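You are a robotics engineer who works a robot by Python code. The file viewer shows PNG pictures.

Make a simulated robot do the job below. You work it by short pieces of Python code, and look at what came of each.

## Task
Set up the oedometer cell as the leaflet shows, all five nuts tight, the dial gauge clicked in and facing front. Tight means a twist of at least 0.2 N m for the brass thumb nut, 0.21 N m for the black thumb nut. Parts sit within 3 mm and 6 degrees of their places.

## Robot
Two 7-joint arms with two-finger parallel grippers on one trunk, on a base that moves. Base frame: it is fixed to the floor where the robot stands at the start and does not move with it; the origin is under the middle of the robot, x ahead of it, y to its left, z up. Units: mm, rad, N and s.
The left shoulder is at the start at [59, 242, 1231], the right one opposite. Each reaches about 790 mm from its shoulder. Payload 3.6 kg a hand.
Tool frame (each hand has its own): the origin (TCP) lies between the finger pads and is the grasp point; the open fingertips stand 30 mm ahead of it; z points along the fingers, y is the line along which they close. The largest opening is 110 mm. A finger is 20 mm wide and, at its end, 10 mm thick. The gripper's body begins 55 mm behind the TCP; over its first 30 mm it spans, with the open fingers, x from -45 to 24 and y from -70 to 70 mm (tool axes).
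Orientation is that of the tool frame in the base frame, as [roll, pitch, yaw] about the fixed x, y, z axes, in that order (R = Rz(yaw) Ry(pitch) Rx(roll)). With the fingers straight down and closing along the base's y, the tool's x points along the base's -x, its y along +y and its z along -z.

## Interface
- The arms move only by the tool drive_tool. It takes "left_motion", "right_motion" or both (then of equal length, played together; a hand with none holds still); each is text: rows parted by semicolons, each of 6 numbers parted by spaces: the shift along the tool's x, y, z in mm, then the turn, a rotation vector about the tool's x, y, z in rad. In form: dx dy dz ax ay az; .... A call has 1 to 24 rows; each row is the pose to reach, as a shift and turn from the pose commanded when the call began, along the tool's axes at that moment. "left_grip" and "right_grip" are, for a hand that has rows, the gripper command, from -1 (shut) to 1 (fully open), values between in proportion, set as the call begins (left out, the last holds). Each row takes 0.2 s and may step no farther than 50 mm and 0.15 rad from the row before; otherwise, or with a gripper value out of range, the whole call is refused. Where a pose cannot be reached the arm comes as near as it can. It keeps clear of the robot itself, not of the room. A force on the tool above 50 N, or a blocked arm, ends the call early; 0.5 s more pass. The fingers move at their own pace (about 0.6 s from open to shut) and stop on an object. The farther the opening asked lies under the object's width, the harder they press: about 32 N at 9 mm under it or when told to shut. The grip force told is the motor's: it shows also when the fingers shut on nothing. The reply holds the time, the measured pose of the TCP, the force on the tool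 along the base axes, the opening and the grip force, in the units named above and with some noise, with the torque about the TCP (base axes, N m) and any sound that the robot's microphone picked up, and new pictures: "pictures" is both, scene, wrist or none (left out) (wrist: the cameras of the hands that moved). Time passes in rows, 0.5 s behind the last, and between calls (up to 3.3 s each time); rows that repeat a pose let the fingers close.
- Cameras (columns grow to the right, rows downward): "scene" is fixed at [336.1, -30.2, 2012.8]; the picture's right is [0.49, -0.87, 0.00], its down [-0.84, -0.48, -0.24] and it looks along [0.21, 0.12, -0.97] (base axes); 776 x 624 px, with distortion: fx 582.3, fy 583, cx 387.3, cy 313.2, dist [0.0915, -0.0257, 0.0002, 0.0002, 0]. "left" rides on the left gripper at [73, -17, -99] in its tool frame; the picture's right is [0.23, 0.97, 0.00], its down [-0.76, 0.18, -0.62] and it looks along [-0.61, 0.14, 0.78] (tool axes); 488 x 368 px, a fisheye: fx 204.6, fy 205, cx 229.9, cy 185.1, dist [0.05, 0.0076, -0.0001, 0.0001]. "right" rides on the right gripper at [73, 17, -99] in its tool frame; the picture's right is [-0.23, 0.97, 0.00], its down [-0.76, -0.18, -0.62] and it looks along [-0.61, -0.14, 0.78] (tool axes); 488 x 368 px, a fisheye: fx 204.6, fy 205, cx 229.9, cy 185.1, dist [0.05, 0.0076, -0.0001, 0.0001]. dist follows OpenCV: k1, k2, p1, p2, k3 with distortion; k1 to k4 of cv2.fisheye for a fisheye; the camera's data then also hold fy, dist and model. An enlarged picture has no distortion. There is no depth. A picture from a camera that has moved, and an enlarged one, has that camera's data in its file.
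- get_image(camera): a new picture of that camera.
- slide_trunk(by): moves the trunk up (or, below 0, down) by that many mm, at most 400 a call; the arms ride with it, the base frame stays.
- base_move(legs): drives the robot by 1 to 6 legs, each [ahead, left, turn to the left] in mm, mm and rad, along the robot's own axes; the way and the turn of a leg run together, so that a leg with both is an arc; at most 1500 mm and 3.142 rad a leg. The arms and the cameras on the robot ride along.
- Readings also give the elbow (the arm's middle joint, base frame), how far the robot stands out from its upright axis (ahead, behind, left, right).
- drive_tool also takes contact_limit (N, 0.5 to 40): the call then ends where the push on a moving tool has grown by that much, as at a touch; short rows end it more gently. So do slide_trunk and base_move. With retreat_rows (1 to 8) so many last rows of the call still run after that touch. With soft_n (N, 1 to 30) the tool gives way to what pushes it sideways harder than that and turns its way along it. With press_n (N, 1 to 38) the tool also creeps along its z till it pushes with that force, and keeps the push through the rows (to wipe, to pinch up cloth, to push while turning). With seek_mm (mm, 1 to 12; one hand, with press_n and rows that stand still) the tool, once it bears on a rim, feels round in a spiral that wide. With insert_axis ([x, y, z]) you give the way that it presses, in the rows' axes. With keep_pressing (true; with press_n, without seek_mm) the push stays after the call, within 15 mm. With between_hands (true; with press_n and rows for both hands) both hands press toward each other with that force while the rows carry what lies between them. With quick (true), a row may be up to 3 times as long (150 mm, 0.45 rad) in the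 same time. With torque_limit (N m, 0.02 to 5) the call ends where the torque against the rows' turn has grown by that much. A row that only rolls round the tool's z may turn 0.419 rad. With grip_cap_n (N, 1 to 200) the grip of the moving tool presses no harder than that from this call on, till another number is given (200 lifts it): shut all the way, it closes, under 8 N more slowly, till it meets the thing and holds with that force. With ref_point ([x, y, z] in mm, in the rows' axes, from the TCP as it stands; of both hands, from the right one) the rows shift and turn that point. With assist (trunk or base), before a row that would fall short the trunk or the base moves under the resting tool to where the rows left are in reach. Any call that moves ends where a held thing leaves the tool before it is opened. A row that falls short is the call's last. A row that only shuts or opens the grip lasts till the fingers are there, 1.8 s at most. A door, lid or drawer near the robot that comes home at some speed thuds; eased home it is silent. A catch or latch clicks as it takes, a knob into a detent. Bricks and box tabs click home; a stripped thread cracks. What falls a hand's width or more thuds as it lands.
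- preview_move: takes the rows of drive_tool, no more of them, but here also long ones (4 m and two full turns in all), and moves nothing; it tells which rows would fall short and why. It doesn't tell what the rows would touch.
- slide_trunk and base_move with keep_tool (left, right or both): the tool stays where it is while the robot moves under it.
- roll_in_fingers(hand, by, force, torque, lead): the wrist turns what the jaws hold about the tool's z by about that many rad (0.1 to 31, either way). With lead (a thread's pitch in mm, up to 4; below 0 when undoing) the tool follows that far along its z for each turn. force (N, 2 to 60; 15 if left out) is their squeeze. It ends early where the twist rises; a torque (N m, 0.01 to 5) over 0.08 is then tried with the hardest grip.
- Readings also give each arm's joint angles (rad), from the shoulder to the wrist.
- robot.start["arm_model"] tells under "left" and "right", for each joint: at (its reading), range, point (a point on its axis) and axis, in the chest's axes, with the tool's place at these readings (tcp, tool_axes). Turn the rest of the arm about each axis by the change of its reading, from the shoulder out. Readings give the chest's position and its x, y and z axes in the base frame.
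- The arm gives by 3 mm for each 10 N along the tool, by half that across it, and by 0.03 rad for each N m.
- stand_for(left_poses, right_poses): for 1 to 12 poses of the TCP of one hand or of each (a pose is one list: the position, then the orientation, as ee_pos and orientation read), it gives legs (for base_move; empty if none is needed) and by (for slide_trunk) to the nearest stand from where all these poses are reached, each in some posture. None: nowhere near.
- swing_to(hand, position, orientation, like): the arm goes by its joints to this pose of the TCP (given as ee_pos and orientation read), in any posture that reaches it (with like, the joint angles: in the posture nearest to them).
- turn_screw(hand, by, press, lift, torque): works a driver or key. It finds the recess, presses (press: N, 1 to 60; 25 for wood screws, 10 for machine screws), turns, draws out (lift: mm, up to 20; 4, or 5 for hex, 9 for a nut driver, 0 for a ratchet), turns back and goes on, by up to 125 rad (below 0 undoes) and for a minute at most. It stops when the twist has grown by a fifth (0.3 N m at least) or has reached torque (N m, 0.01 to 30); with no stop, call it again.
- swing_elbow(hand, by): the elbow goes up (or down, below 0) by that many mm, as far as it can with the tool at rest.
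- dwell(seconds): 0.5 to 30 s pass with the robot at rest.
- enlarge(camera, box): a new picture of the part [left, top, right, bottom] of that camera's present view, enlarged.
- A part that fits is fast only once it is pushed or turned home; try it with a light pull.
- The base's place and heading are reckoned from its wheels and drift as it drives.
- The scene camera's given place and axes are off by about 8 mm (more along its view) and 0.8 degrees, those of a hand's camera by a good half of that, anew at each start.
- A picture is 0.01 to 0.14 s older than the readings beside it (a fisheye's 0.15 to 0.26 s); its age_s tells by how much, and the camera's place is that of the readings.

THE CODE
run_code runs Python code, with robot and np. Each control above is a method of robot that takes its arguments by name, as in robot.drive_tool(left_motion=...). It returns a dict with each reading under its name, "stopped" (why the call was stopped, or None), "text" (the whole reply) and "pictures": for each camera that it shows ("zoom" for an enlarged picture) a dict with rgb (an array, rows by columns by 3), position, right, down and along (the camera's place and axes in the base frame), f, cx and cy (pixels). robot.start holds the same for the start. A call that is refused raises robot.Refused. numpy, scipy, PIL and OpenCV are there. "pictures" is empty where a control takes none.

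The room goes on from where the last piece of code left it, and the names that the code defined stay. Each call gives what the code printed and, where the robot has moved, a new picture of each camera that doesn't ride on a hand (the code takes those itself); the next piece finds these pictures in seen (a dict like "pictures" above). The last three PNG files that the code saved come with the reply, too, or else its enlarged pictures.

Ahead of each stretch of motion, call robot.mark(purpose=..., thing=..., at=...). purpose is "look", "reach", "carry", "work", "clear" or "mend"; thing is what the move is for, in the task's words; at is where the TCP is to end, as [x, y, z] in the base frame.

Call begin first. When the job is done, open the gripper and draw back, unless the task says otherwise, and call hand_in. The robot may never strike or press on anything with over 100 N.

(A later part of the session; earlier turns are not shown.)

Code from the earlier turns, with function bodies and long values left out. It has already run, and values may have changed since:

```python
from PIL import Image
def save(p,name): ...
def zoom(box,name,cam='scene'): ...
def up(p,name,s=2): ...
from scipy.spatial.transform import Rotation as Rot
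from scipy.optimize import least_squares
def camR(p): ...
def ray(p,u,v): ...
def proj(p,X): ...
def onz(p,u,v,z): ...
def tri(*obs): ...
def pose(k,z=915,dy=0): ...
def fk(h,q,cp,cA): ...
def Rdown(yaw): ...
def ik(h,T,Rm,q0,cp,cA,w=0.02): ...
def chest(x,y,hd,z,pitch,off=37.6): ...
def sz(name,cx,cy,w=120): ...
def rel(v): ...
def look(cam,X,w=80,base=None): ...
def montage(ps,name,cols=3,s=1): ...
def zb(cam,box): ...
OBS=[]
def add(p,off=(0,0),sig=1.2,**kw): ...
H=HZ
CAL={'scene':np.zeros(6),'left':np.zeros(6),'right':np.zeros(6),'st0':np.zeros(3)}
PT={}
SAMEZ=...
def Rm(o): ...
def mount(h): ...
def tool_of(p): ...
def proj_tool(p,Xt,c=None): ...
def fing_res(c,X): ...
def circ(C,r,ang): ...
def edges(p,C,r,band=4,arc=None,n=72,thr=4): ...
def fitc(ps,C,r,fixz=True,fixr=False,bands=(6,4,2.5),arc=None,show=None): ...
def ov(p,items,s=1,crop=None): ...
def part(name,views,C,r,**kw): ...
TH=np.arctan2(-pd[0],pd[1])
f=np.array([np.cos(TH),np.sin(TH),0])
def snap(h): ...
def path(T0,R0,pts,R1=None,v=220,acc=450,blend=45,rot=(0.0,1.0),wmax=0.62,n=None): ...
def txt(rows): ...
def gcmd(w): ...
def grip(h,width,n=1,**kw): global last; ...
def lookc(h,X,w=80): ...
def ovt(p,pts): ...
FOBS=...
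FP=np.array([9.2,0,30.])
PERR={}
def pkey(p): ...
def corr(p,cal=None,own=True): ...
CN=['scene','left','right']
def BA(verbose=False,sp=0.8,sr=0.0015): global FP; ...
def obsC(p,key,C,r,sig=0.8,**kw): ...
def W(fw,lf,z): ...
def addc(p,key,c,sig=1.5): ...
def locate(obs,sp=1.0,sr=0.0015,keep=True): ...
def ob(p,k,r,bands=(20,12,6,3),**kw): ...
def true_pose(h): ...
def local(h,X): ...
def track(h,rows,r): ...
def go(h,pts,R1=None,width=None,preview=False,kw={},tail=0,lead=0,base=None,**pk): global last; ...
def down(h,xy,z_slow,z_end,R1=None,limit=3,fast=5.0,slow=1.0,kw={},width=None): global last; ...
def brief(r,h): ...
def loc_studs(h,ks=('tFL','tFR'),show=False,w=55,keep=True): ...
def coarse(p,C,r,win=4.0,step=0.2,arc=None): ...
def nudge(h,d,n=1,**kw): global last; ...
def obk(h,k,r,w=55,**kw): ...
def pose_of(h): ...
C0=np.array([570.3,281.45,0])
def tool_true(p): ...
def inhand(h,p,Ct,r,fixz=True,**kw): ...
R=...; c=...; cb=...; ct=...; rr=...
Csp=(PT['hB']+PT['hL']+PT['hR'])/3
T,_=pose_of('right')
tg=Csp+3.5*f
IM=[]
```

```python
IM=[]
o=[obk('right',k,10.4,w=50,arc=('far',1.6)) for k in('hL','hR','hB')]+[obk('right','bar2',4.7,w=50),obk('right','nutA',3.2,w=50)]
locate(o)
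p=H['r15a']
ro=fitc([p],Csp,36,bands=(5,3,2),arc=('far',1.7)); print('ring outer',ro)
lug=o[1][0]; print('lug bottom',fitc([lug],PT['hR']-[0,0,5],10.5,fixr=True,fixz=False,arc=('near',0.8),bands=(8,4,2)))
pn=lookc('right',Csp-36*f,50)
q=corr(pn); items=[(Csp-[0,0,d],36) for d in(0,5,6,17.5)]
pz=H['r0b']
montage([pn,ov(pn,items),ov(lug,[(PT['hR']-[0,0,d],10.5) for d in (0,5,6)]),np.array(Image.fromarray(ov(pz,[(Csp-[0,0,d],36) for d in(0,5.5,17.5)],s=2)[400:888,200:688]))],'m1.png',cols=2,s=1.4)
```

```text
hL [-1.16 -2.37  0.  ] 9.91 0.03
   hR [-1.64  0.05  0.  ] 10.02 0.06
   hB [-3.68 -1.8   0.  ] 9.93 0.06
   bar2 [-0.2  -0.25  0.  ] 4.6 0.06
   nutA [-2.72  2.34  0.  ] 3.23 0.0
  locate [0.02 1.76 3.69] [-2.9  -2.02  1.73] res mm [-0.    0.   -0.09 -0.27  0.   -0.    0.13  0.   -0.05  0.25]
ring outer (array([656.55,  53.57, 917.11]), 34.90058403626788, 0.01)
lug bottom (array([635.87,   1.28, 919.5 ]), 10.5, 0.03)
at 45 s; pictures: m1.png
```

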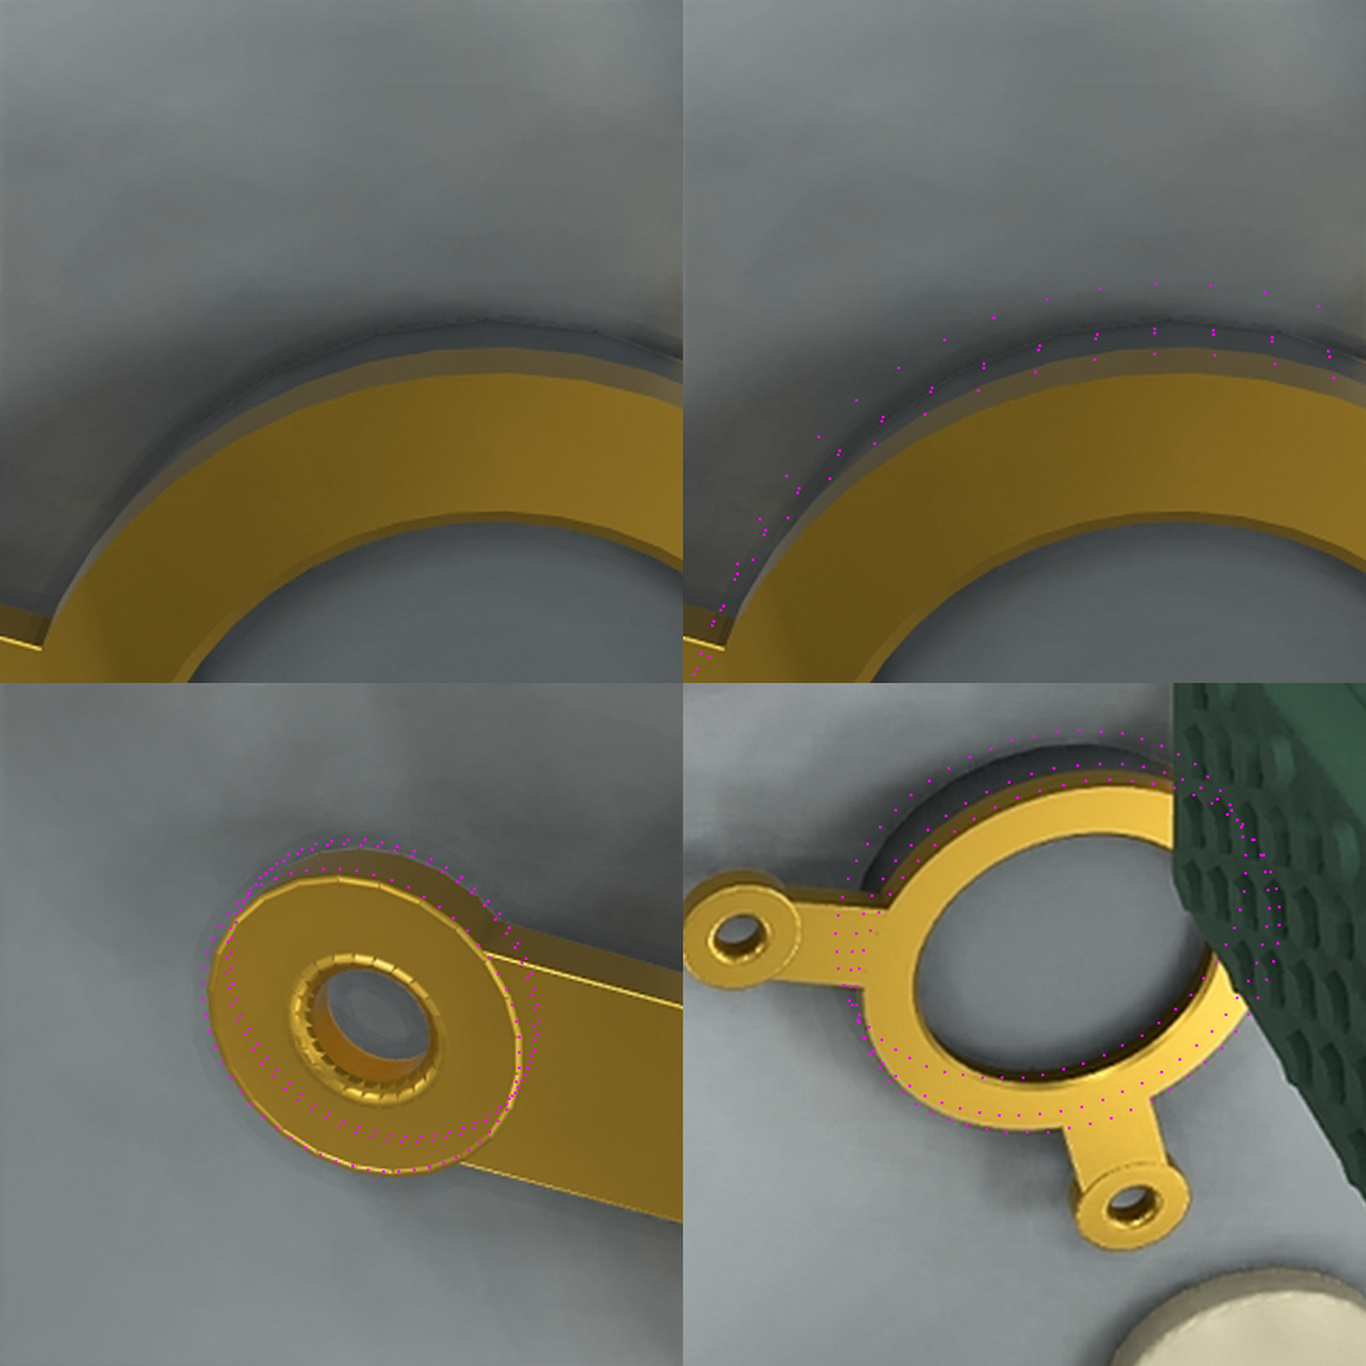

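```python
print(snap('right')['age_s'])
k_old=pkey(snap('right')); OBS[:]=[o for o in OBS if pkey(o['p'])!=k_old]; PERR.pop(k_old,None)
r=robot.dwell(seconds=0.5); brief(r,'right'); print(pose_of('right')[0])
IM=[]
o=[obk('right',k,10.2,w=50,arc=('far',1.6)) for k in('hL','hR','hB')]+[obk('right','bar2',4.7,w=50),obk('right','nutA',3.2,w=50)]
locate(o); print(pose_of('right')[0])
pn=lookc('right',Csp-36*f,50)
print('ring bottom',fitc([pn],Csp-[0,0,5],35,fixr=True,fixz=False,arc=('near',0.5),bands=(4,2)))
montage([ov(pn,[(Csp-[0,0,d],35) for d in(0,5,6)]+[(Csp-[0,0,17.5],33)])],'m1.png',s=1.5)
```

```text
0.164
t 45.0 stopped:  | pos [661.7, 53.0, 968.7] F [0.8, -0.7, -0.4] M [0.0, -0.02, 0.06] grip 86.4 0.1
   q [1.833, 0.768, -2.005, 1.859, -1.976, 1.452, -2.505] elbow [548.0, -193.1, 1254.5] chest [208.7, 188.3, 1232.7]
   > right_mean force: [0.36, -0.02, 0.13]
[660.63  53.38 967.73]
   hL [ 0.03 -1.22  0.  ] 10.06 0.02
   hR [ 0.01 -1.04  0.  ] 10.26 0.06
   hB [-0.48 -1.39  0.  ] 10.18 0.06
   bar2 [-0.08 -1.16  0.  ] 4.7 0.08
   nutA [-0.76 -0.42  0.  ] 3.3 0.0
  locate [-0.35  1.6   0.22] [-2.87 -2.36  1.3 ] res mm [-0.05 -0.03 -0.09 -0.31  0.01  0.03  0.17  0.03 -0.06  0.24]
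[660.52  54.8  968.14]
ring bottom (array([656.74,  53.66, 910.87]), 35.0, 0.02)
at 45 s; pictures: scene, m1.png
```

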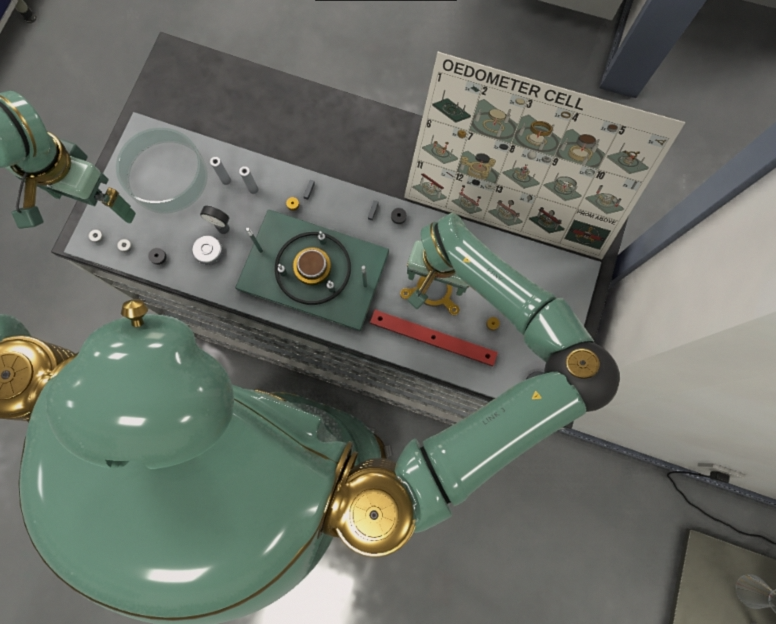

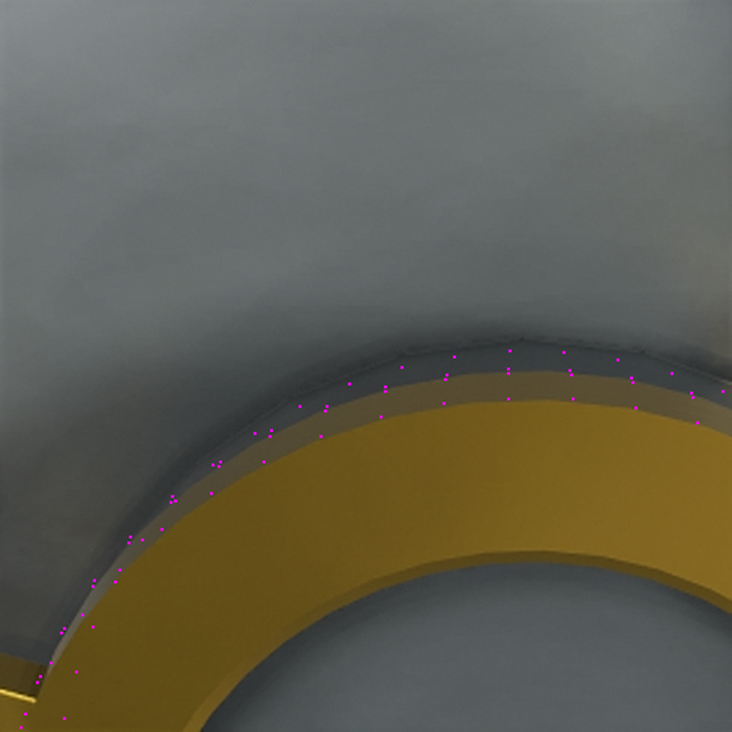

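```python
from collections import Counter
for k,n in Counter(pkey(o['p']) for o in OBS).items(): print(k[0],np.array(k[1:]),n)
lagp=[H['r1a'],H['l1a'],H['r2a'],H['r5a'],H['r7a'],H['r9a'],H['r11a'],H['r13a']]
LAG={pkey(p) for p in lagp}
import inspect
def BA(verbose=False,sp=0.5,sr=0.0015):
    global FP
    ks=sorted({o['k'] for o in OBS}); ks=[k for k in ks if sum(o['k']==k for o in OBS)>1]
    for k in ks:
        if k not in PT: PT[k]=tri(*[(corr(o['p']),o['u'],o['v']) for o in OBS if o['k']==k])[0]
    obs=[o for o in OBS if o['k'] in ks]; ix={k:i for i,k in enumerate(ks)}
    pk=sorted({pkey(o['p']) for o in obs}); pj=np.array([pk.index(pkey(o['p'])) for o in obs]); n1=24+6*len(pk)
    R0_=np.array([camR(o['p']).T for o in obs]); C0=np.array([o['p']['position'] for o in obs],float)
    ci=np.array([CN.index(o['p']['cam']) for o in obs]); s0=np.array([bool(o['p'].get('st0')) for o in obs])
    pi=np.array([ix[o['k']] for o in obs]); F=np.array([o['p']['f'] for o in obs]); sg=np.array([o['s'] for o in obs])
    uv=np.array([[o['u']-o['p']['cx'],o['v']-o['p']['cy']] for o in obs])
    pri=np.r_[[8,8,12],[.014]*3,[4.5]*3,[.008]*3,[4.5]*3,[.008]*3,[6,6,.01],[.5,.7,.7],np.array([[.01]*3+[1e-5]*3 if k[0]=='scene' else [2.5]*3+[.003]*3 if k in LAG else [sp]*3+[sr]*3 for k in pk]).ravel()]
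    mu=np.zeros(n1); mu[21:24]=[9.2,0,30]
    def res(x,raw=False):
        c=x[:18].reshape(3,6); s=x[18:21]; fp=x[21:24]; E=x[24:n1].reshape(-1,6); X=x[n1:].reshape(-1,3)
        dR=Rot.from_rotvec(c[:,3:]).as_matrix()
        pos=C0+np.einsum('nij,nj->ni',R0_,c[ci,:3])+E[pj,:3]; R=Rot.from_rotvec(E[:,3:]).as_matrix()[pj]@R0_@dR[ci]
        Zr=Rot.from_euler('z',s[2]).as_matrix()
        pos[s0]=pos[s0]@Zr.T+[s[0],s[1],0]; R[s0]=Zr@R[s0]
        cc=np.einsum('nji,nj->ni',R,X[pi]-pos); e=cc[:,:2]/cc[:,2:]*F[:,None]-uv
        fe=np.array([(proj_tool(p,[sgn[0]*fp[0],sgn[1]*(w/2+fp[1]),fp[2]],c[CN.index(p['cam'])])[0]-o)/p['f']*600 for p,sgn,w,o in FOBS])
        he=np.array([(proj_tool(p,Xt,c[CN.index(p['cam'])])[0]-o)/p['f']*150 for p,Xt,o in HOBS]).ravel()
        if raw: return e,fe
        ex=[(X[ix[g[0]],2]-X[ix[k],2])/0.15 for g in SAMEZ for k in g[1:] if k in ix and g[0] in ix]
        ex.append((np.linalg.norm(X[ix['pL']]-X[ix['pR']])-220)/0.2)
        for a_,b_ in(('tFL','tFR'),('tFL','tB'),('tB','tFR'),('hL','hR'),('hL','hB'),('hB','hR')): ex.append((np.linalg.norm(X[ix[a_]]-X[ix[b_]])-100.46)/0.15)
        return np.r_[(e/sg[:,None]).ravel(),(x[:n1]-mu)/pri,ex,fe.ravel(),he]
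    x0=np.r_[CAL['scene'],CAL['left'],CAL['right'],CAL['st0'],FP,np.array([PERR.get(k,np.zeros(6)) for k in pk]).ravel(),np.array([PT[k] for k in ks]).ravel()]
    s=least_squares(res,x0,x_scale=np.r_[pri,np.ones(3*len(ks))],loss='soft_l1',f_scale=2,max_nfev=20)
    x=s.x; sd=np.sqrt(np.diag(np.linalg.inv(s.jac.T@s.jac)))
    for i,n in enumerate(CN): CAL[n]=x[6*i:6*i+6]
    CAL['st0']=x[18:21]; FP=x[21:24]
    for j,k in enumerate(pk): PERR[k]=x[24+6*j:30+6*j]
    for k in ks: PT[k]=x[n1+3*ix[k]:n1+3+3*ix[k]]
    e,fe=res(x,True); print('rms px',np.sqrt((e**2).mean()),'n',len(obs),'fingers',np.sqrt((fe**2).mean()),FP)
    for i,n in enumerate(CN): print(n,CAL[n][:3],CAL[n][3:]*1000,'sd',sd[6*i:6*i+3],sd[6*i+3:6*i+6]*1000)
    if verbose:
        for k in pk:
            if k[0]!='scene': print('  pose',k[0],np.array(k[1:]),PERR[k][:3],PERR[k][3:]*1000,'lag' if k in LAG else '')
    for o,ee in zip(obs,e):
        if np.hypot(*ee)>2.5*o['s']: print('  out',o['k'],o['p']['cam'],o['p']['position'],ee)
    if verbose:
        for k in ks: print(k,PT[k],'sd',sd[n1+3*ix[k]:n1+3+3*ix[k]])
HOBS=[]
BA(True)
ct_,c,rr=inhand('right',H['r14a'],[-0.14,-0.09,19.73],24.9,fixz=False,fixr=True,bands=(4,3,2)); print('soil top',c)
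print(pose_of('right')[0])
```

```text
right [ 556.  202. 1310.] 31
left [ 368.  546. 1262.] 13
scene [ 336.  -30. 2013.] 29
right [ 381.  -53. 1310.] 9
left [ 261.  321. 1262.] 6
right [ 710.  117. 1061.] 7
right [ 705.  116. 1029.] 1
right [ 497.  285. 1078.] 7
right [ 669.  -47. 1065.] 3
right [ 500.  284. 1080.] 3
right [ 494.  283. 1056.] 2
right [ 495.  283. 1056.] 2
right [ 642.  295. 1069.] 3
right [ 493.  283. 1084.] 2
right [ 494.  282. 1068.] 2
right [ 586.   56. 1067.] 5
rms px 0.5953126137706105 n 125 fingers 0.42644985579723577 [ 9.46  0.4  30.07]
scene [-8.37 -0.9  -8.73] [ -8.37   2.09 -11.46] sd [2.32 2.86 1.64] [2.5  1.97 1.39]
left [-5.02 -0.74 -2.27] [-8.05  3.63 -2.58] sd [0.46 0.65 1.17] [3.   2.54 1.61]
right [-2.83 -3.22 -3.41] [3.17 4.56 5.76] sd [0.33 0.56 1.26] [2.18 1.87 1.3 ]
  pose left [ 261.  321. 1262.] [ 0.04 -0.08  0.31] [ 0.34 -0.82 -0.1 ] 
  pose left [ 368.  546. 1262.] [ 0.58 -2.56  0.27] [ 0.14  1.26 -1.43] lag
  pose right [ 381.  -53. 1310.] [-0.02  0.09 -0.04] [ 0.85 -0.07  0.18] 
  pose right [ 493.  283. 1084.] [0.31 0.6  1.42] [ 0.39 -0.1  -0.69] lag
  pose right [ 494.  282. 1068.] [-0.13  0.39 -0.45] [0.29 0.29 0.54] 
  pose right [ 494.  283. 1056.] [ 0.29 -0.43 -0.35] [-0.36 -0.07 -0.13] 
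  pose right [ 495.  283. 1056.] [-0.18 -0.21 -0.18] [-0.25  0.2   0.01] 
  pose right [ 497.  285. 1078.] [-0.86  0.13 -0.2 ] [-1.86 -0.59 -0.93] lag
  pose right [ 500.  284. 1080.] [-0.6   0.48  1.94] [ 0.46  1.15 -1.1 ] lag
  pose right [ 556.  202. 1310.] [-0.94 -2.86 -0.26] [-0.24  1.18 -1.4 ] lag
  pose right [ 586.   56. 1067.] [-0.25  0.41  0.25] [0.05 0.12 0.6 ] 
  pose right [ 642.  295. 1069.] [-0.2  -0.92  2.2 ] [-0.27 -0.2   0.52] lag
  pose right [ 669.  -47. 1065.] [-0.17  0.29 -0.94] [ 0.38  0.01 -2.1 ] lag
  pose right [ 705.  116. 1029.] [ 0.41 -0.02  0.25] [-0.07 -0.59  0.07] 
  pose right [ 710.  117. 1061.] [-0.88  0.06 -0.18] [ 0.3  -0.65  1.36] lag
  out cap scene [ 336.1  -30.2 2012.8] [0.42 4.18]
ball [ 750.91 -162.83  915.48] sd [0.93 0.67 1.48]
bar1 [550.5  114.77 910.17] sd [0.7  0.39 1.42]
bar2 [570.71   6.56 910.17] sd [0.72 0.43 1.42]
bn1 [437.85 560.15 914.31] sd [0.9  0.68 1.36]
bn2 [755.47 190.71 914.32] sd [0.76 0.4  1.36]
bring [730.38 -92.07 913.68] sd [0.87 0.53 1.48]
cBL [630.13 423.71 917.81] sd [0.84 0.6  1.44]
cBR [681.29 171.46 917.8 ] sd [0.77 0.43 1.43]
cFL [459.85 389.65 917.8 ] sd [0.81 0.65 1.43]
cap [498.22 484.42 916.52] sd [0.87 0.56 1.46]
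hB [713.61  64.26 916.4 ] sd [0.71 0.38 1.29]
hL [618.43  96.42 916.43] sd [0.7  0.36 1.29]
hR [638.04  -2.05 916.46] sd [0.73 0.36 1.29]
loc [570.5  280.42 921.53] sd [0.71 0.34 1.29]
nutA [652.94 -80.32 914.55] sd [0.79 0.49 1.35]
nutB [ 676.65 -198.17  914.57] sd [0.92 0.65 1.36]
nutC [668.37 390.61 914.55] sd [0.79 0.56 1.36]
pL [ 548.91  388.5  1032.1 ] sd [0.79 0.38 1.25]
pR [ 591.9   172.72 1032.09] sd [0.73 0.36 1.25]
sp1 [645.62 540.42 978.48] sd [0.95 0.57 1.39]
sp2 [657.73 481.62 978.48] sd [0.91 0.62 1.4 ]
stone [776.84  91.21 907.94] sd [0.83 0.42 1.45]
tB [627.3  291.85 969.15] sd [0.7  0.33 1.23]
tFL [532.21 324.16 969.21] sd [0.7  0.34 1.23]
tFR [551.9  225.58 969.23] sd [0.68 0.32 1.23]
w1 [412.33 687.23 909.91] sd [1.03 1.07 1.62]
w2 [424.11 628.41 909.91] sd [0.96 0.93 1.61]
  in hand [-0.48 -0.2  20.33] r 24.9 0.0
soil top [570.57 280.13 948.58]
[660.37  53.84 967.98]
at 45 s; pictures: none, as the robot has not moved
```

```python
Csp=(PT['hB']+PT['hL']+PT['hR'])/3; tg=Csp+3.2*f
pd=PT['pL']-PT['pR']; TH2=np.arctan2(-pd[0],pd[1]); Cc=(PT['tFL']+PT['tFR']+PT['tB'])/3
angS=np.mean([np.arctan2(*(PT[k]-Csp)[1::-1])-a for k,a in(('hB',0),('hL',2*np.pi/3),('hR',-2*np.pi/3))]); angC=np.mean([np.arctan2(*(PT[k]-Cc)[1::-1])-a for k,a in(('tB',0),('tFL',2*np.pi/3),('tFR',-2*np.pi/3))])
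print(TH,TH2,angS,angC,Cc)
cell0=np.array([Cc[0],Cc[1],0])
go('right',[[tg[0],tg[1],941.0]],Rdown(TH),v=50,acc=120,width=80)
grip('right',0,grip_cap_n=22)
def spider_in_hand(guess):
    T,R=pose_of('right'); out=[]; IM.clear()
    for g in guess:
        X=T+R@g; p=lookc('right',X,50); c=coarse(p,X,10.2,win=3,arc=('far',1.6)); c,rr,e=fitc([p],c,10.2,bands=(6,3,2),arc=('far',1.6)); out.append((p,proj(corr(p),c)[0])); IM.append(ov(p,[(c,rr)]))
    G0=np.array(guess); m=G0.mean(0)
    def res(x):
        Y=(G0-m)@Rot.from_rotvec(x[3:]).as_matrix().T+m+x[:3]
        return np.r_[np.concatenate([(proj_tool(p,y)[0]-uv)/p['f']*150/0.1 for (p,uv),y in zip(out,Y)]),x[:3]/2,x[3:]/0.02]
    s=least_squares(res,np.zeros(6),x_scale=[1,1,1,.01,.01,.01]); Y=(G0-m)@Rot.from_rotvec(s.x[3:]).as_matrix().T+m+s.x[:3]
    print('holes in hand',Y,'centre',Y.mean(0),'rot mrad',s.x[3:]*1000,'res',s.fun[:6]*.1); return Y
T,R=pose_of('right'); Y=spider_in_hand([R.T@(PT[k]-T) for k in('hL','hR','hB')])
montage(IM+[lookc('right',Csp,130)],'m1.png',cols=2)
```

```text
0.19934193385896215 0.19666836746637284 0.19703502367258027 0.1968622256031064 [570.47 280.53 969.2 ]
t 46.3 stopped:  | pos [660.6, 53.0, 939.6] F [-0.3, -0.5, 0.0] M [0.0, -0.03, -0.03] grip 79.7 0.0
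   q [1.773, 0.756, -2.018, 1.834, -2.004, 1.401, -2.48] elbow [549.5, -191.4, 1241.6] chest [208.6, 188.3, 1232.7]
   5 rows; at [660.2   54.25 940.49] err [ 0.37  0.74 -0.51] rot err mrad [-0.68  0.19 -1.12] meas-cmd [ 0.56  0.39 -0.42]
t 47.5 stopped:  | pos [661.0, 53.1, 940.1] F [-1.2, -0.5, 1.7] M [0.07, 0.06, 0.02] grip 69.5 19.6
   q [1.775, 0.754, -2.018, 1.831, -2.0, 1.401, -2.492] elbow [549.5, -191.4, 1241.6] chest [208.4, 188.3, 1232.7]
   > right_mean force: [-0.22, 0.08, 1.08]
holes in hand [[ 32.51  50.12  24.67]
 [ 33.25 -50.27  26.01]
 [-54.18  -0.65  24.85]] centre [ 3.86 -0.27 25.18] rot mrad [-13.1   -4.49  -2.75] res [ 0.01 -0.01  0.01  0.02 -0.03  0.  ]
at 48 s; pictures: scene, m1.png
```

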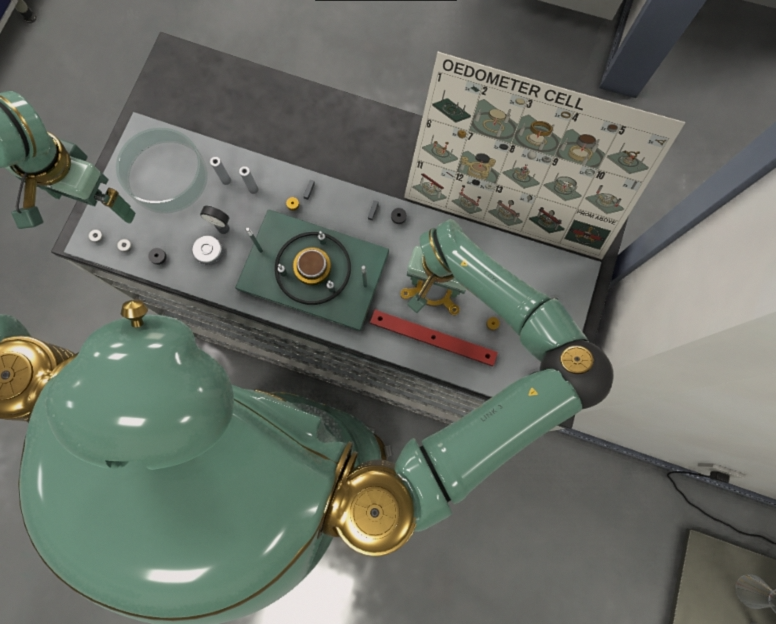

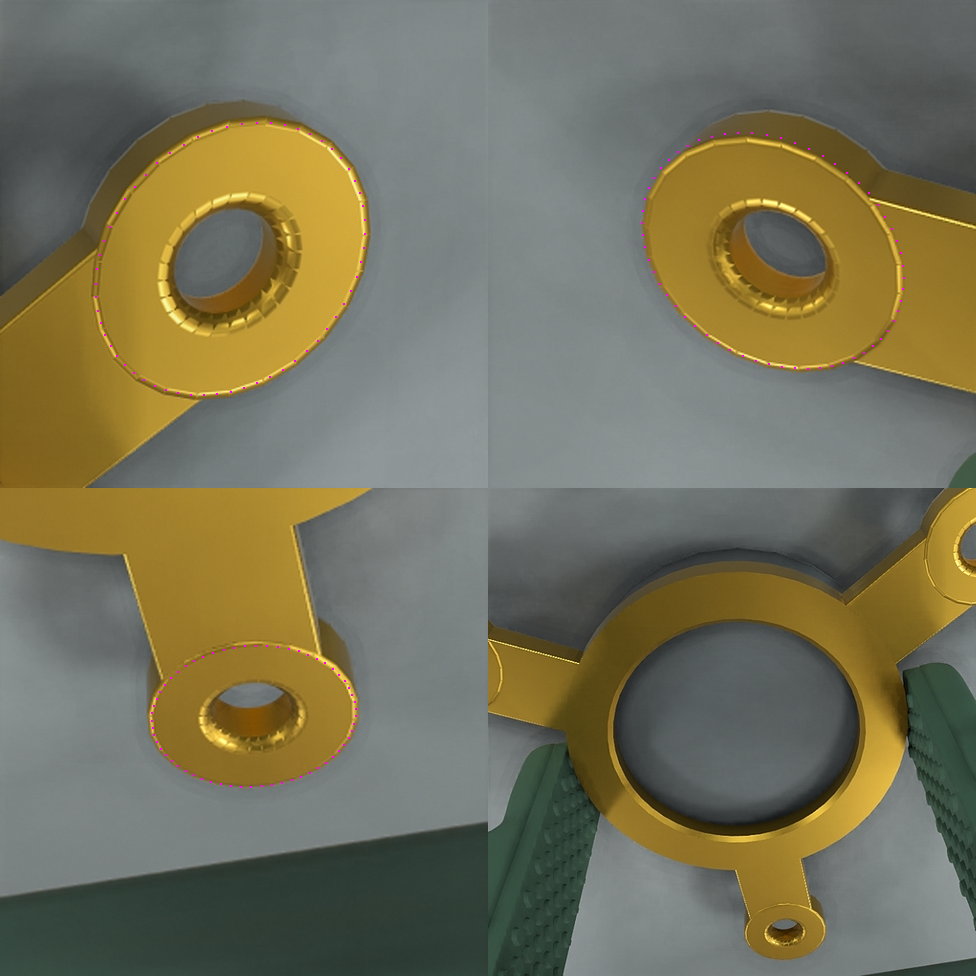

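```python
TH=0.1968; f=np.array([np.cos(TH),np.sin(TH),0]); l=np.array([-np.sin(TH),np.cos(TH),0])
T,_=pose_of('right'); tg=Cc+3.7*f
robot.mark(purpose='carry',thing='three-armed clamp ring',at=[float(tg[0]),float(tg[1]),979])
go('right',[[T[0],T[1],1092],[tg[0],tg[1],1092],[tg[0],tg[1],1006]],Rdown(TH),blend=[45,35],tail=1)
def spider_in_hand(guess):
    T,R=pose_of('right'); out=[]; IM.clear()
    for g in guess:
        X=T+R@g; p=lookc('right',X,50); c=coarse(p,X,10.2,win=2.4,arc=('far',1.6)); c,rr,e=fitc([p],c,10.2,bands=(6,3,2),arc=('far',1.6),fixr=True); out.append((p,proj(corr(p),c)[0])); IM.append(ov(p,[(c,rr)]))
    G0=np.array(guess); m=G0.mean(0)
    def res(x):
        Y=(G0-m)@Rot.from_rotvec(x[3:]).as_matrix().T+m+x[:3]
        return np.r_[np.concatenate([(proj_tool(p,y)[0]-uv)/p['f']*150/0.1 for (p,uv),y in zip(out,Y)]),x[:3]/1,x[3:]/0.01]
    s=least_squares(res,np.zeros(6),x_scale=[1,1,1,.01,.01,.01]); Y=(G0-m)@Rot.from_rotvec(s.x[3:]).as_matrix().T+m+s.x[:3]
    print('holes in hand',Y,'centre',Y.mean(0),'rot mrad',s.x[3:]*1000,'res',s.fun[:6]*.1); return Y
Y0=np.array([[29+3.7,50.23,24.6],[29+3.7,-50.23,24.6],[-58+3.7,0,24.6]])
Y=spider_in_hand(Y0)
T,R=pose_of('right'); print('holes - studs',T+Y@R.T-np.array([PT[k] for k in('tFL','tFR','tB')]))
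ims=[ov(lookc('right',PT[k],60),[(PT[k],2),(PT[k]-[0,0,21],7)]) for k in('tFL','tFR','tB')]
montage(IM+ims,'m1.png')
```

```text
t 50.7 stopped:  | pos [573.0, 280.2, 1006.3] F [-0.5, 0.2, -1.7] M [0.0, 0.02, 0.02] grip 69.5 19.8
   q [1.831, 0.129, -1.848, 1.681, -1.899, 1.545, -2.091] elbow [581.1, -0.4, 1271.9] chest [208.7, 188.5, 1232.7]
   14 rows; at [ 574.8   281.17 1006.88] err [ 0.7  -0.08  0.88] rot err mrad [1.38 0.2  0.33] meas-cmd [ 0.56 -0.06  0.71]
holes in hand [[ 32.31  50.04  25.  ]
 [ 33.13 -50.42  25.74]
 [-54.28  -0.9   25.  ]] centre [ 3.72 -0.43 25.24] rot mrad [-7.32 -4.27  8.2 ] res [ 0.02 -0.02  0.01  0.03 -0.03 -0.  ]
holes - studs [[ 1.1  -0.22 12.74]
 [ 0.28 -0.3  11.85]
 [ 0.89 -0.9  12.73]]
at 51 s; pictures: scene, m1.png
```

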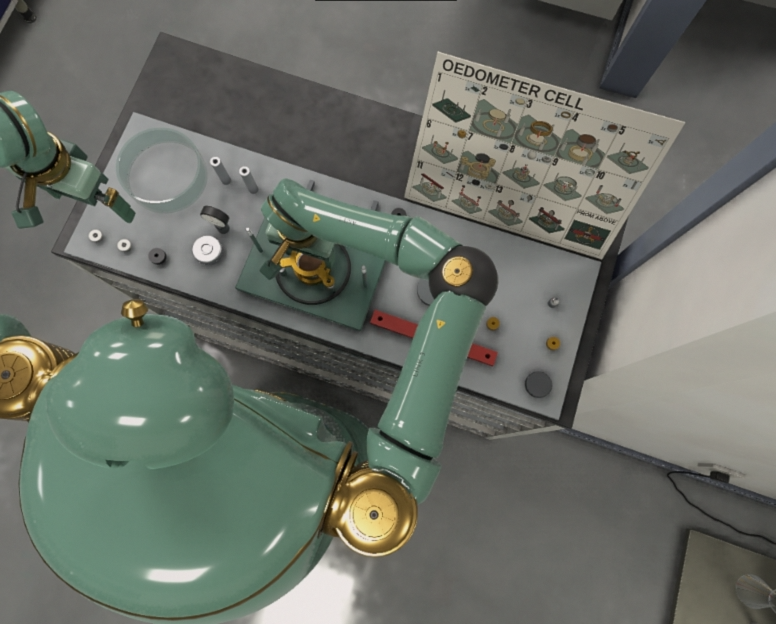

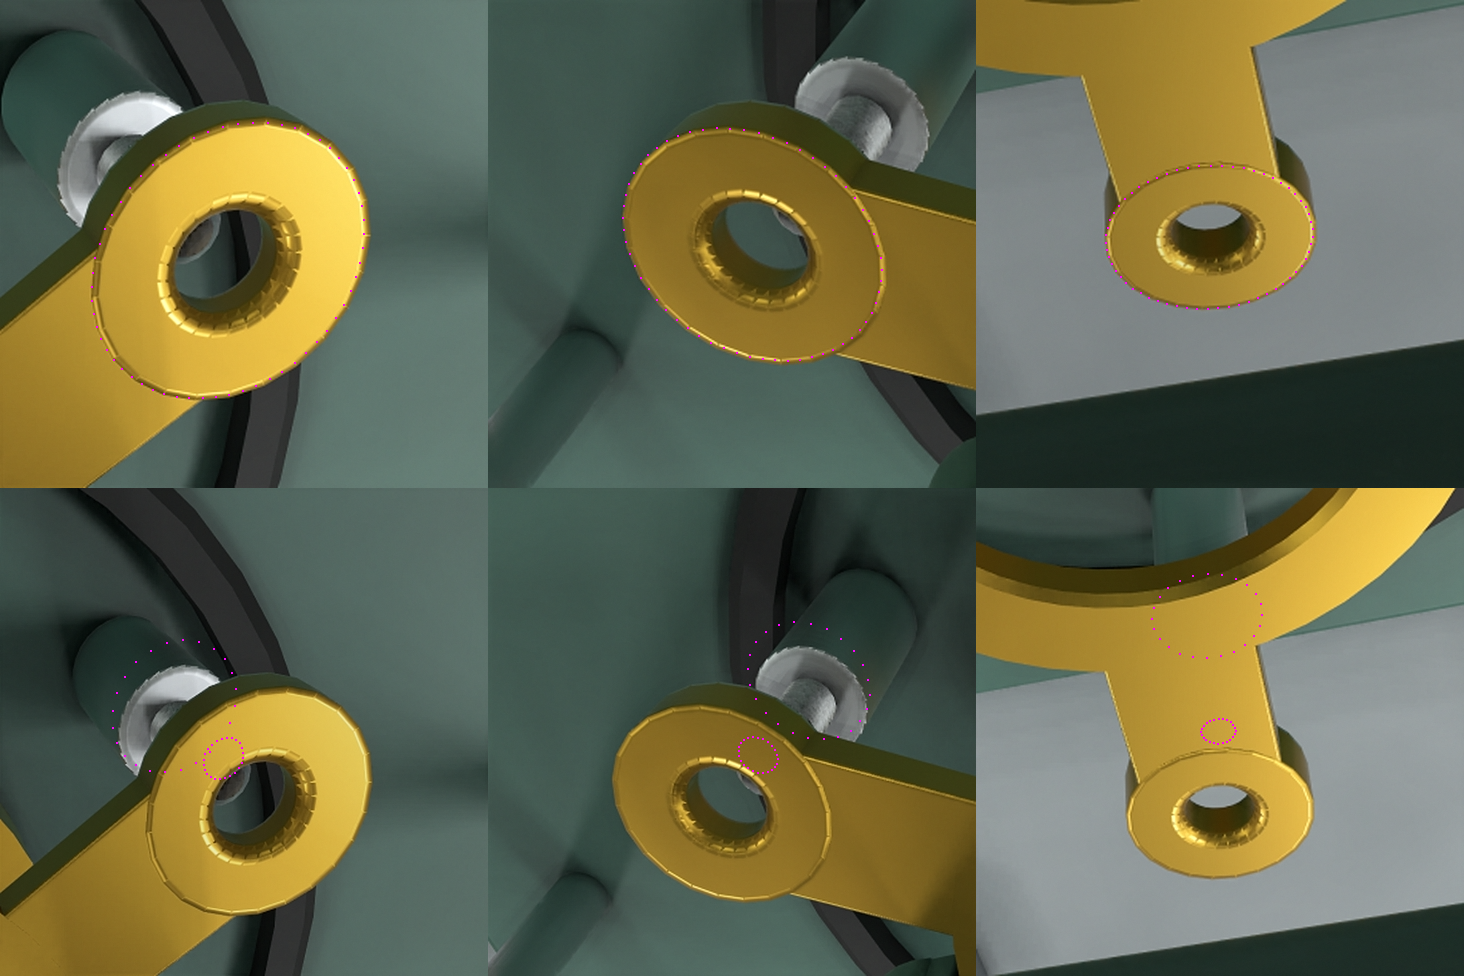

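```python
for k in('tFL','tFR'):
    ps=[o['p'] for o in OBS if o['k']==k and o['p']['cam']=='right' and o['p']['position'][2]<1100]
    print(k,fitc(ps,PT[k]-[0,0,18],6,fixz=False,bands=(15,8,4,2),arc=('near',1.6)))
PT['sFL']=PT['tFL']-[0,0,18]; PT['sFR']=PT['tFR']-[0,0,18]
IM=[]
o=[obk('right','pL',2.8,w=40),obk('right','pR',2.8,w=40),obk('right','sFL',6,arc=('near',1.3)),obk('right','sFR',6,arc=('near',1.3))]
montage(IM,'m1.png',cols=2)
```

```text
tFL (array([531.84, 323.81, 949.  ]), 6.305159527101373, 0.07)
tFR (array([551.93, 225.55, 948.08]), 6.401171983642274, 0.06)
   pL [2.65 1.99 0.  ] 3.02 0.02
   pR [ 3.79 -2.05  0.  ] 3.03 0.0
   sFL [ 1.23 -0.47  0.  ] 6.3 0.05
   sFR [1.14 0.69 0.  ] 6.37 0.06
at 51 s; pictures: m1.png
```

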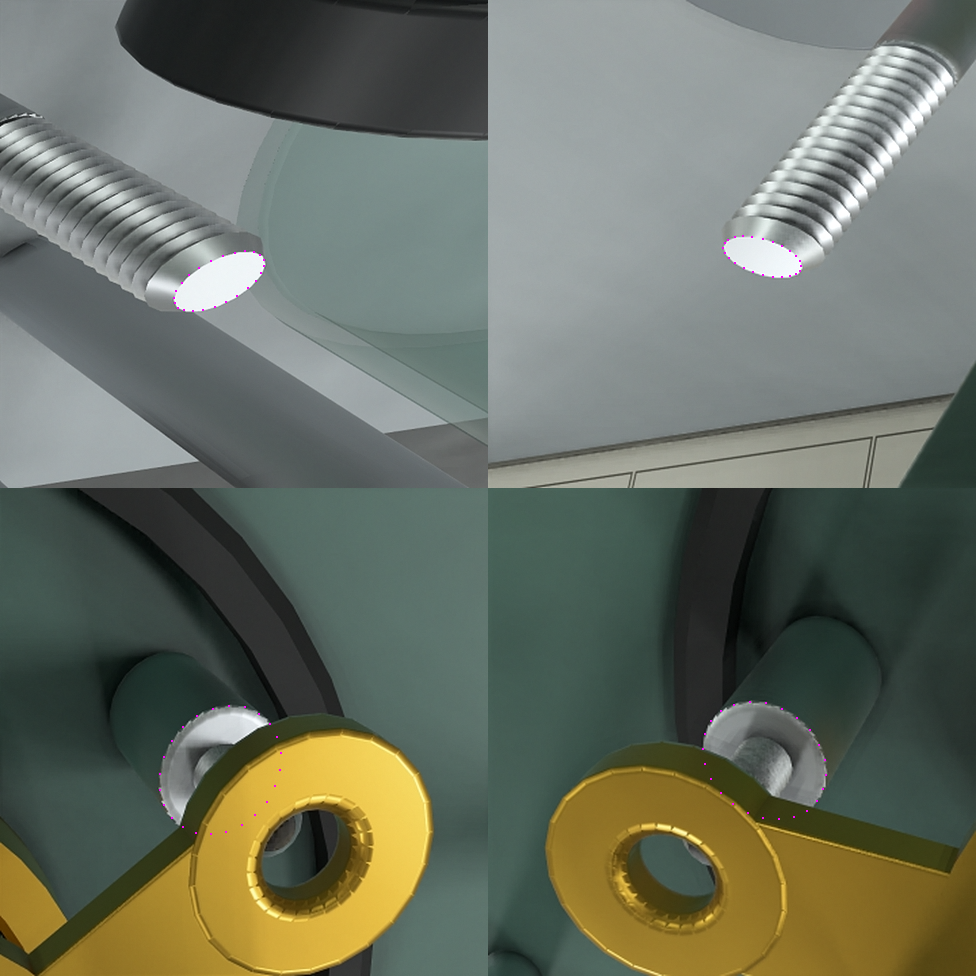

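```python
PT['sFL']=PT['tFL']-[0,0,20.7]; PT['sFR']=PT['tFR']-[0,0,20.7]; PT['sB']=PT['tB']-[0,0,20.7]
locate(o,keep=False)
T,R=pose_of('right'); print(T); D=T+Y@R.T-np.array([PT[k] for k in('tFL','tFR','tB')]); print('holes - studs',D,D.mean(0))
print(snap('right')['age_s'])
```

```text
locate [-1.73 -0.17 -1.37] [ 0.89 -0.37 -0.41] res mm [ 0.01 -0.05  0.02 -0.09  0.14  0.09 -0.18  0.08]
[ 573.11  281.07 1005.54]
holes - studs [[-0.56 -0.28 11.42]
 [-1.42 -0.37 10.45]
 [-0.78 -1.   11.42]] [-0.92 -0.55 11.09]
0.183
at 51 s; pictures: none, as the robot has not moved
```

```python
d=-D.mean(0)
down('right',T+d,1001.5,976,Rdown(TH+0.005),limit=4,fast=1.5,slow=1.6)
T,R=pose_of('right')
ims=[ov(lookc('right',PT[k]-[0,0,8],60),[(PT[k],2)]) for k in('tFL','tFR','tB')]
montage(ims,'m1.png')
```

```text
t 55.0 stopped: stopped in row 19 (right hand): the force on the tool changed by as much as was asked; the commanded pose now  | pos [575.5, 281.8, 979.6] F [0.7, -0.5, -1.1] M [-0.09, -0.01, 0.05] grip 69.5 19.2
   q [1.784, 0.117, -1.88, 1.66, -1.929, 1.503, -2.082] elbow [582.2, 5.6, 1253.8] chest [208.6, 188.5, 1232.7]
   at [574.5  281.08 980.37] xy err [ 0.47 -0.54] rot err mrad [0.52 0.41 7.17]
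at 55 s; pictures: scene, m1.png
```

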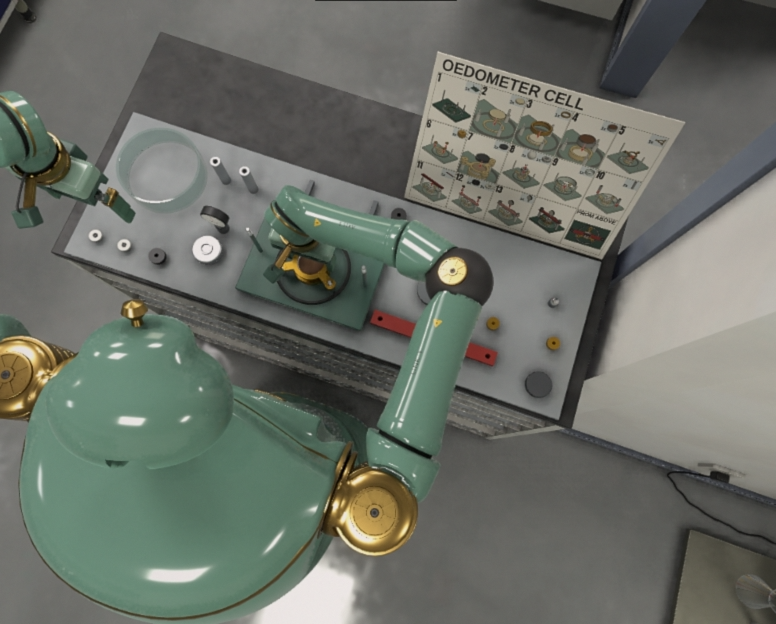

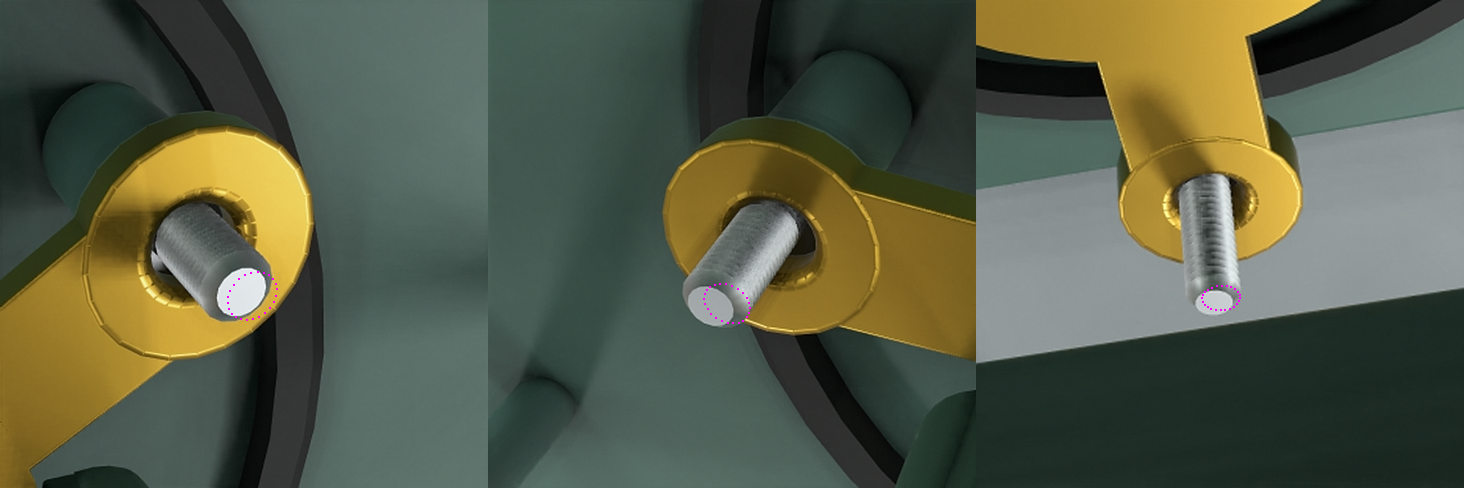

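```python
T,_=pose_of('right'); N=PT['nutA']
robot.mark(purpose='clear',thing='three-armed clamp ring',at=[float(T[0]),float(T[1]),1085])
grip('right',80,grip_cap_n=200)
robot.mark(purpose='reach',thing='brass thumb nut',at=[float(N[0]),float(N[1]),934.5])
go('right',[[T[0],T[1],1088],[N[0],N[1]+10,1075],[N[0],N[1],965]],Rdown(TH-0.3),blend=[50,80],tail=1)
IM=[]
o=[obk('right','nutA',3.25,w=45),obk('right','nutB',3.25,w=45),obk('right','bar2',4.7,w=50)]
locate(o); print(pose_of('right')[0])
pa=lookc('right',N,60); pb=o[1][0]
print('head',fitc([pa],N,13,arc=('far',1.6)))
sc=lookc('scene',PT['loc']+[0,0,25],100); save(sc,'m2.png')
montage([ov(pa,[(N-[0,0,d],13) for d in(0,10)]),ov(pb,[(PT['nutB']-[0,0,d],13) for d in(0,10)])],'m1.png',s=1.4)
```

```text
t 55.7 stopped:  | pos [575.6, 281.3, 979.9] F [0.2, -1.2, -0.3] M [-0.03, 0.01, 0.01] grip 79.7 0.0
   q [1.784, 0.119, -1.88, 1.66, -1.927, 1.503, -2.084] elbow [582.0, 5.1, 1251.8] chest [208.6, 188.5, 1232.7]
   > right_mean force: [0.1, 0.03, -0.46]
t 59.1 stopped:  | pos [652.8, -81.7, 963.4] F [0.2, 0.2, -0.1] M [0.0, -0.01, 0.03] grip 79.7 0.0
   q [1.909, 1.147, -2.103, 1.937, -2.019, 1.464, -2.512] elbow [472.3, -286.2, 1248.5] chest [208.5, 188.2, 1232.7]
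   16 rows; at [652.48 -80.95 964.56] err [-0.47 -0.63 -0.44] rot err mrad [1.09 1.64 7.77] meas-cmd [-0.37 -0.5  -0.35]
   nutA [-1.23 -0.9   0.  ] 3.31 0.02
   nutB [-1.52  0.45  0.  ] 3.3 0.01
   bar2 [-0.48 -1.45  0.  ] 4.7 0.06
  locate [0.39 1.14 1.25] [-1.05 -0.9   0.07] res mm [ 0.12 -0.01 -0.06  0.02 -0.03  0.  ]
[652.96 -79.91 965.89]
head (array([652.94, -80.42, 914.55]), 12.310339278485719, 0.09)
at 59 s; pictures: scene, m2.png, m1.png
```

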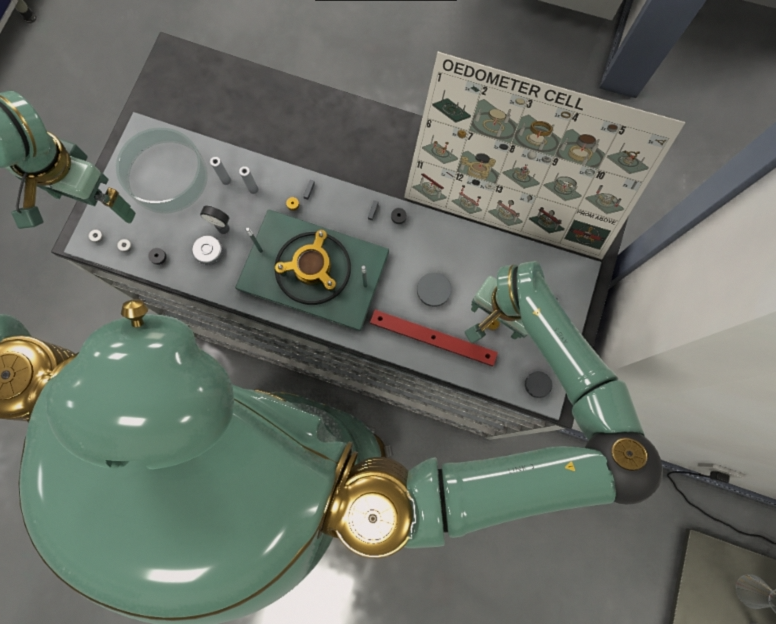

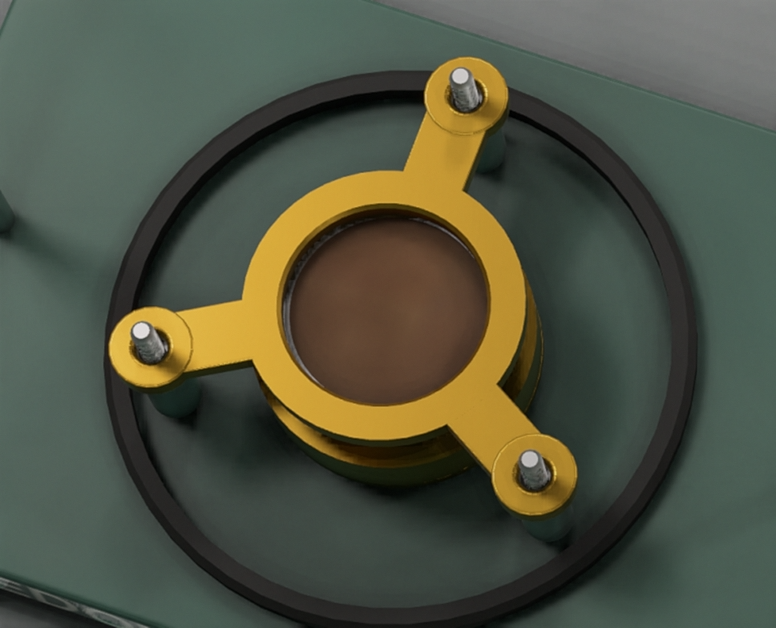

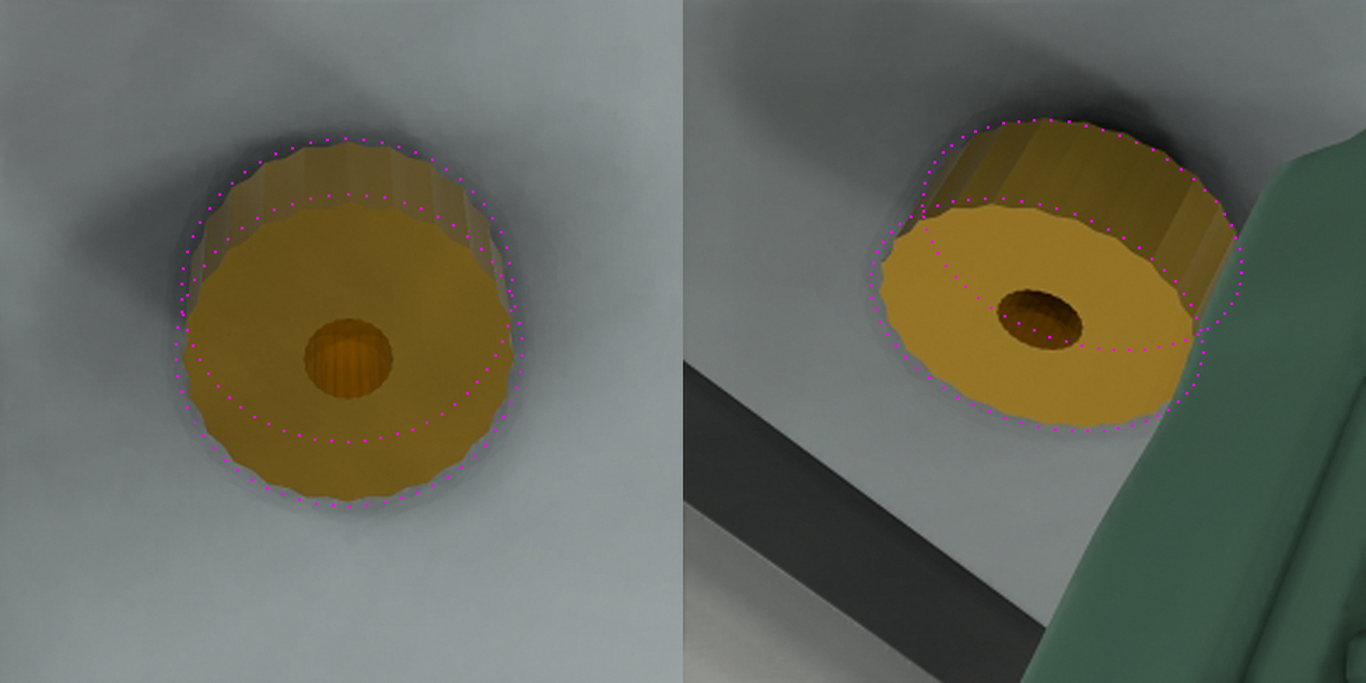

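```python
go('right',[[N[0],N[1],934.1]],Rdown(TH-0.3),v=50,acc=120,width=36)
grip('right',0)
def nut_in_hand(h,guess,rh=3.3,ro=12.3):
    T,R=pose_of(h); X=T+R@np.array(guess,float); p=lookc(h,X,60)
    c=coarse(p,X,rh,win=3); c,rr,e=fitc([p],c,rh,bands=(6,3,2)); ct=R.T@(c-T)
    c2,r2,e2=fitc([p],c,ro,bands=(8,5,3),arc=('far',1.8)); print('nut in hand',ct,'hole r',round(rr,2),e,'| head',R.T@(c2-T),round(r2,2),e2)
    IM.append(ov(p,[(c,rr),(c2,r2)])); return ct
IM=[]; T,R=pose_of('right'); print(T); ct=nut_in_hand('right',[0,0,T[2]-N[2]])
montage(IM,'m1.png',s=1.4)
```

```text
t 60.6 stopped:  | pos [654.0, -81.7, 932.0] F [0.4, 0.0, -0.2] M [0.01, 0.0, 0.01] grip 36.2 0.0
   q [1.822, 1.122, -2.107, 1.899, -2.035, 1.379, -2.459] elbow [478.6, -279.0, 1235.6] chest [208.6, 188.2, 1232.7]
   6 rows; at [654.75 -81.81 932.04] err [ 1.8  -1.49 -2.06] rot err mrad [ 0.87  3.38 -6.9 ] meas-cmd [ 1.52 -0.77 -0.86]
t 61.2 stopped:  | pos [654.4, -81.7, 932.5] F [0.2, -1.4, 0.4] M [-0.04, 0.02, -0.01] grip 22.2 31.5
   q [1.824, 1.122, -2.107, 1.897, -2.033, 1.379, -2.461] elbow [478.6, -279.0, 1235.6] chest [208.7, 188.2, 1232.7]
   > right_mean force: [0.03, 0.1, 0.37]
[655.21 -81.84 932.52]
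nut in hand [ 0.92 -0.14 17.96] hole r 3.32 0.02 | head [ 0.84 -0.15 17.96] 12.14 0.1
at 61 s; pictures: scene, m1.png
```

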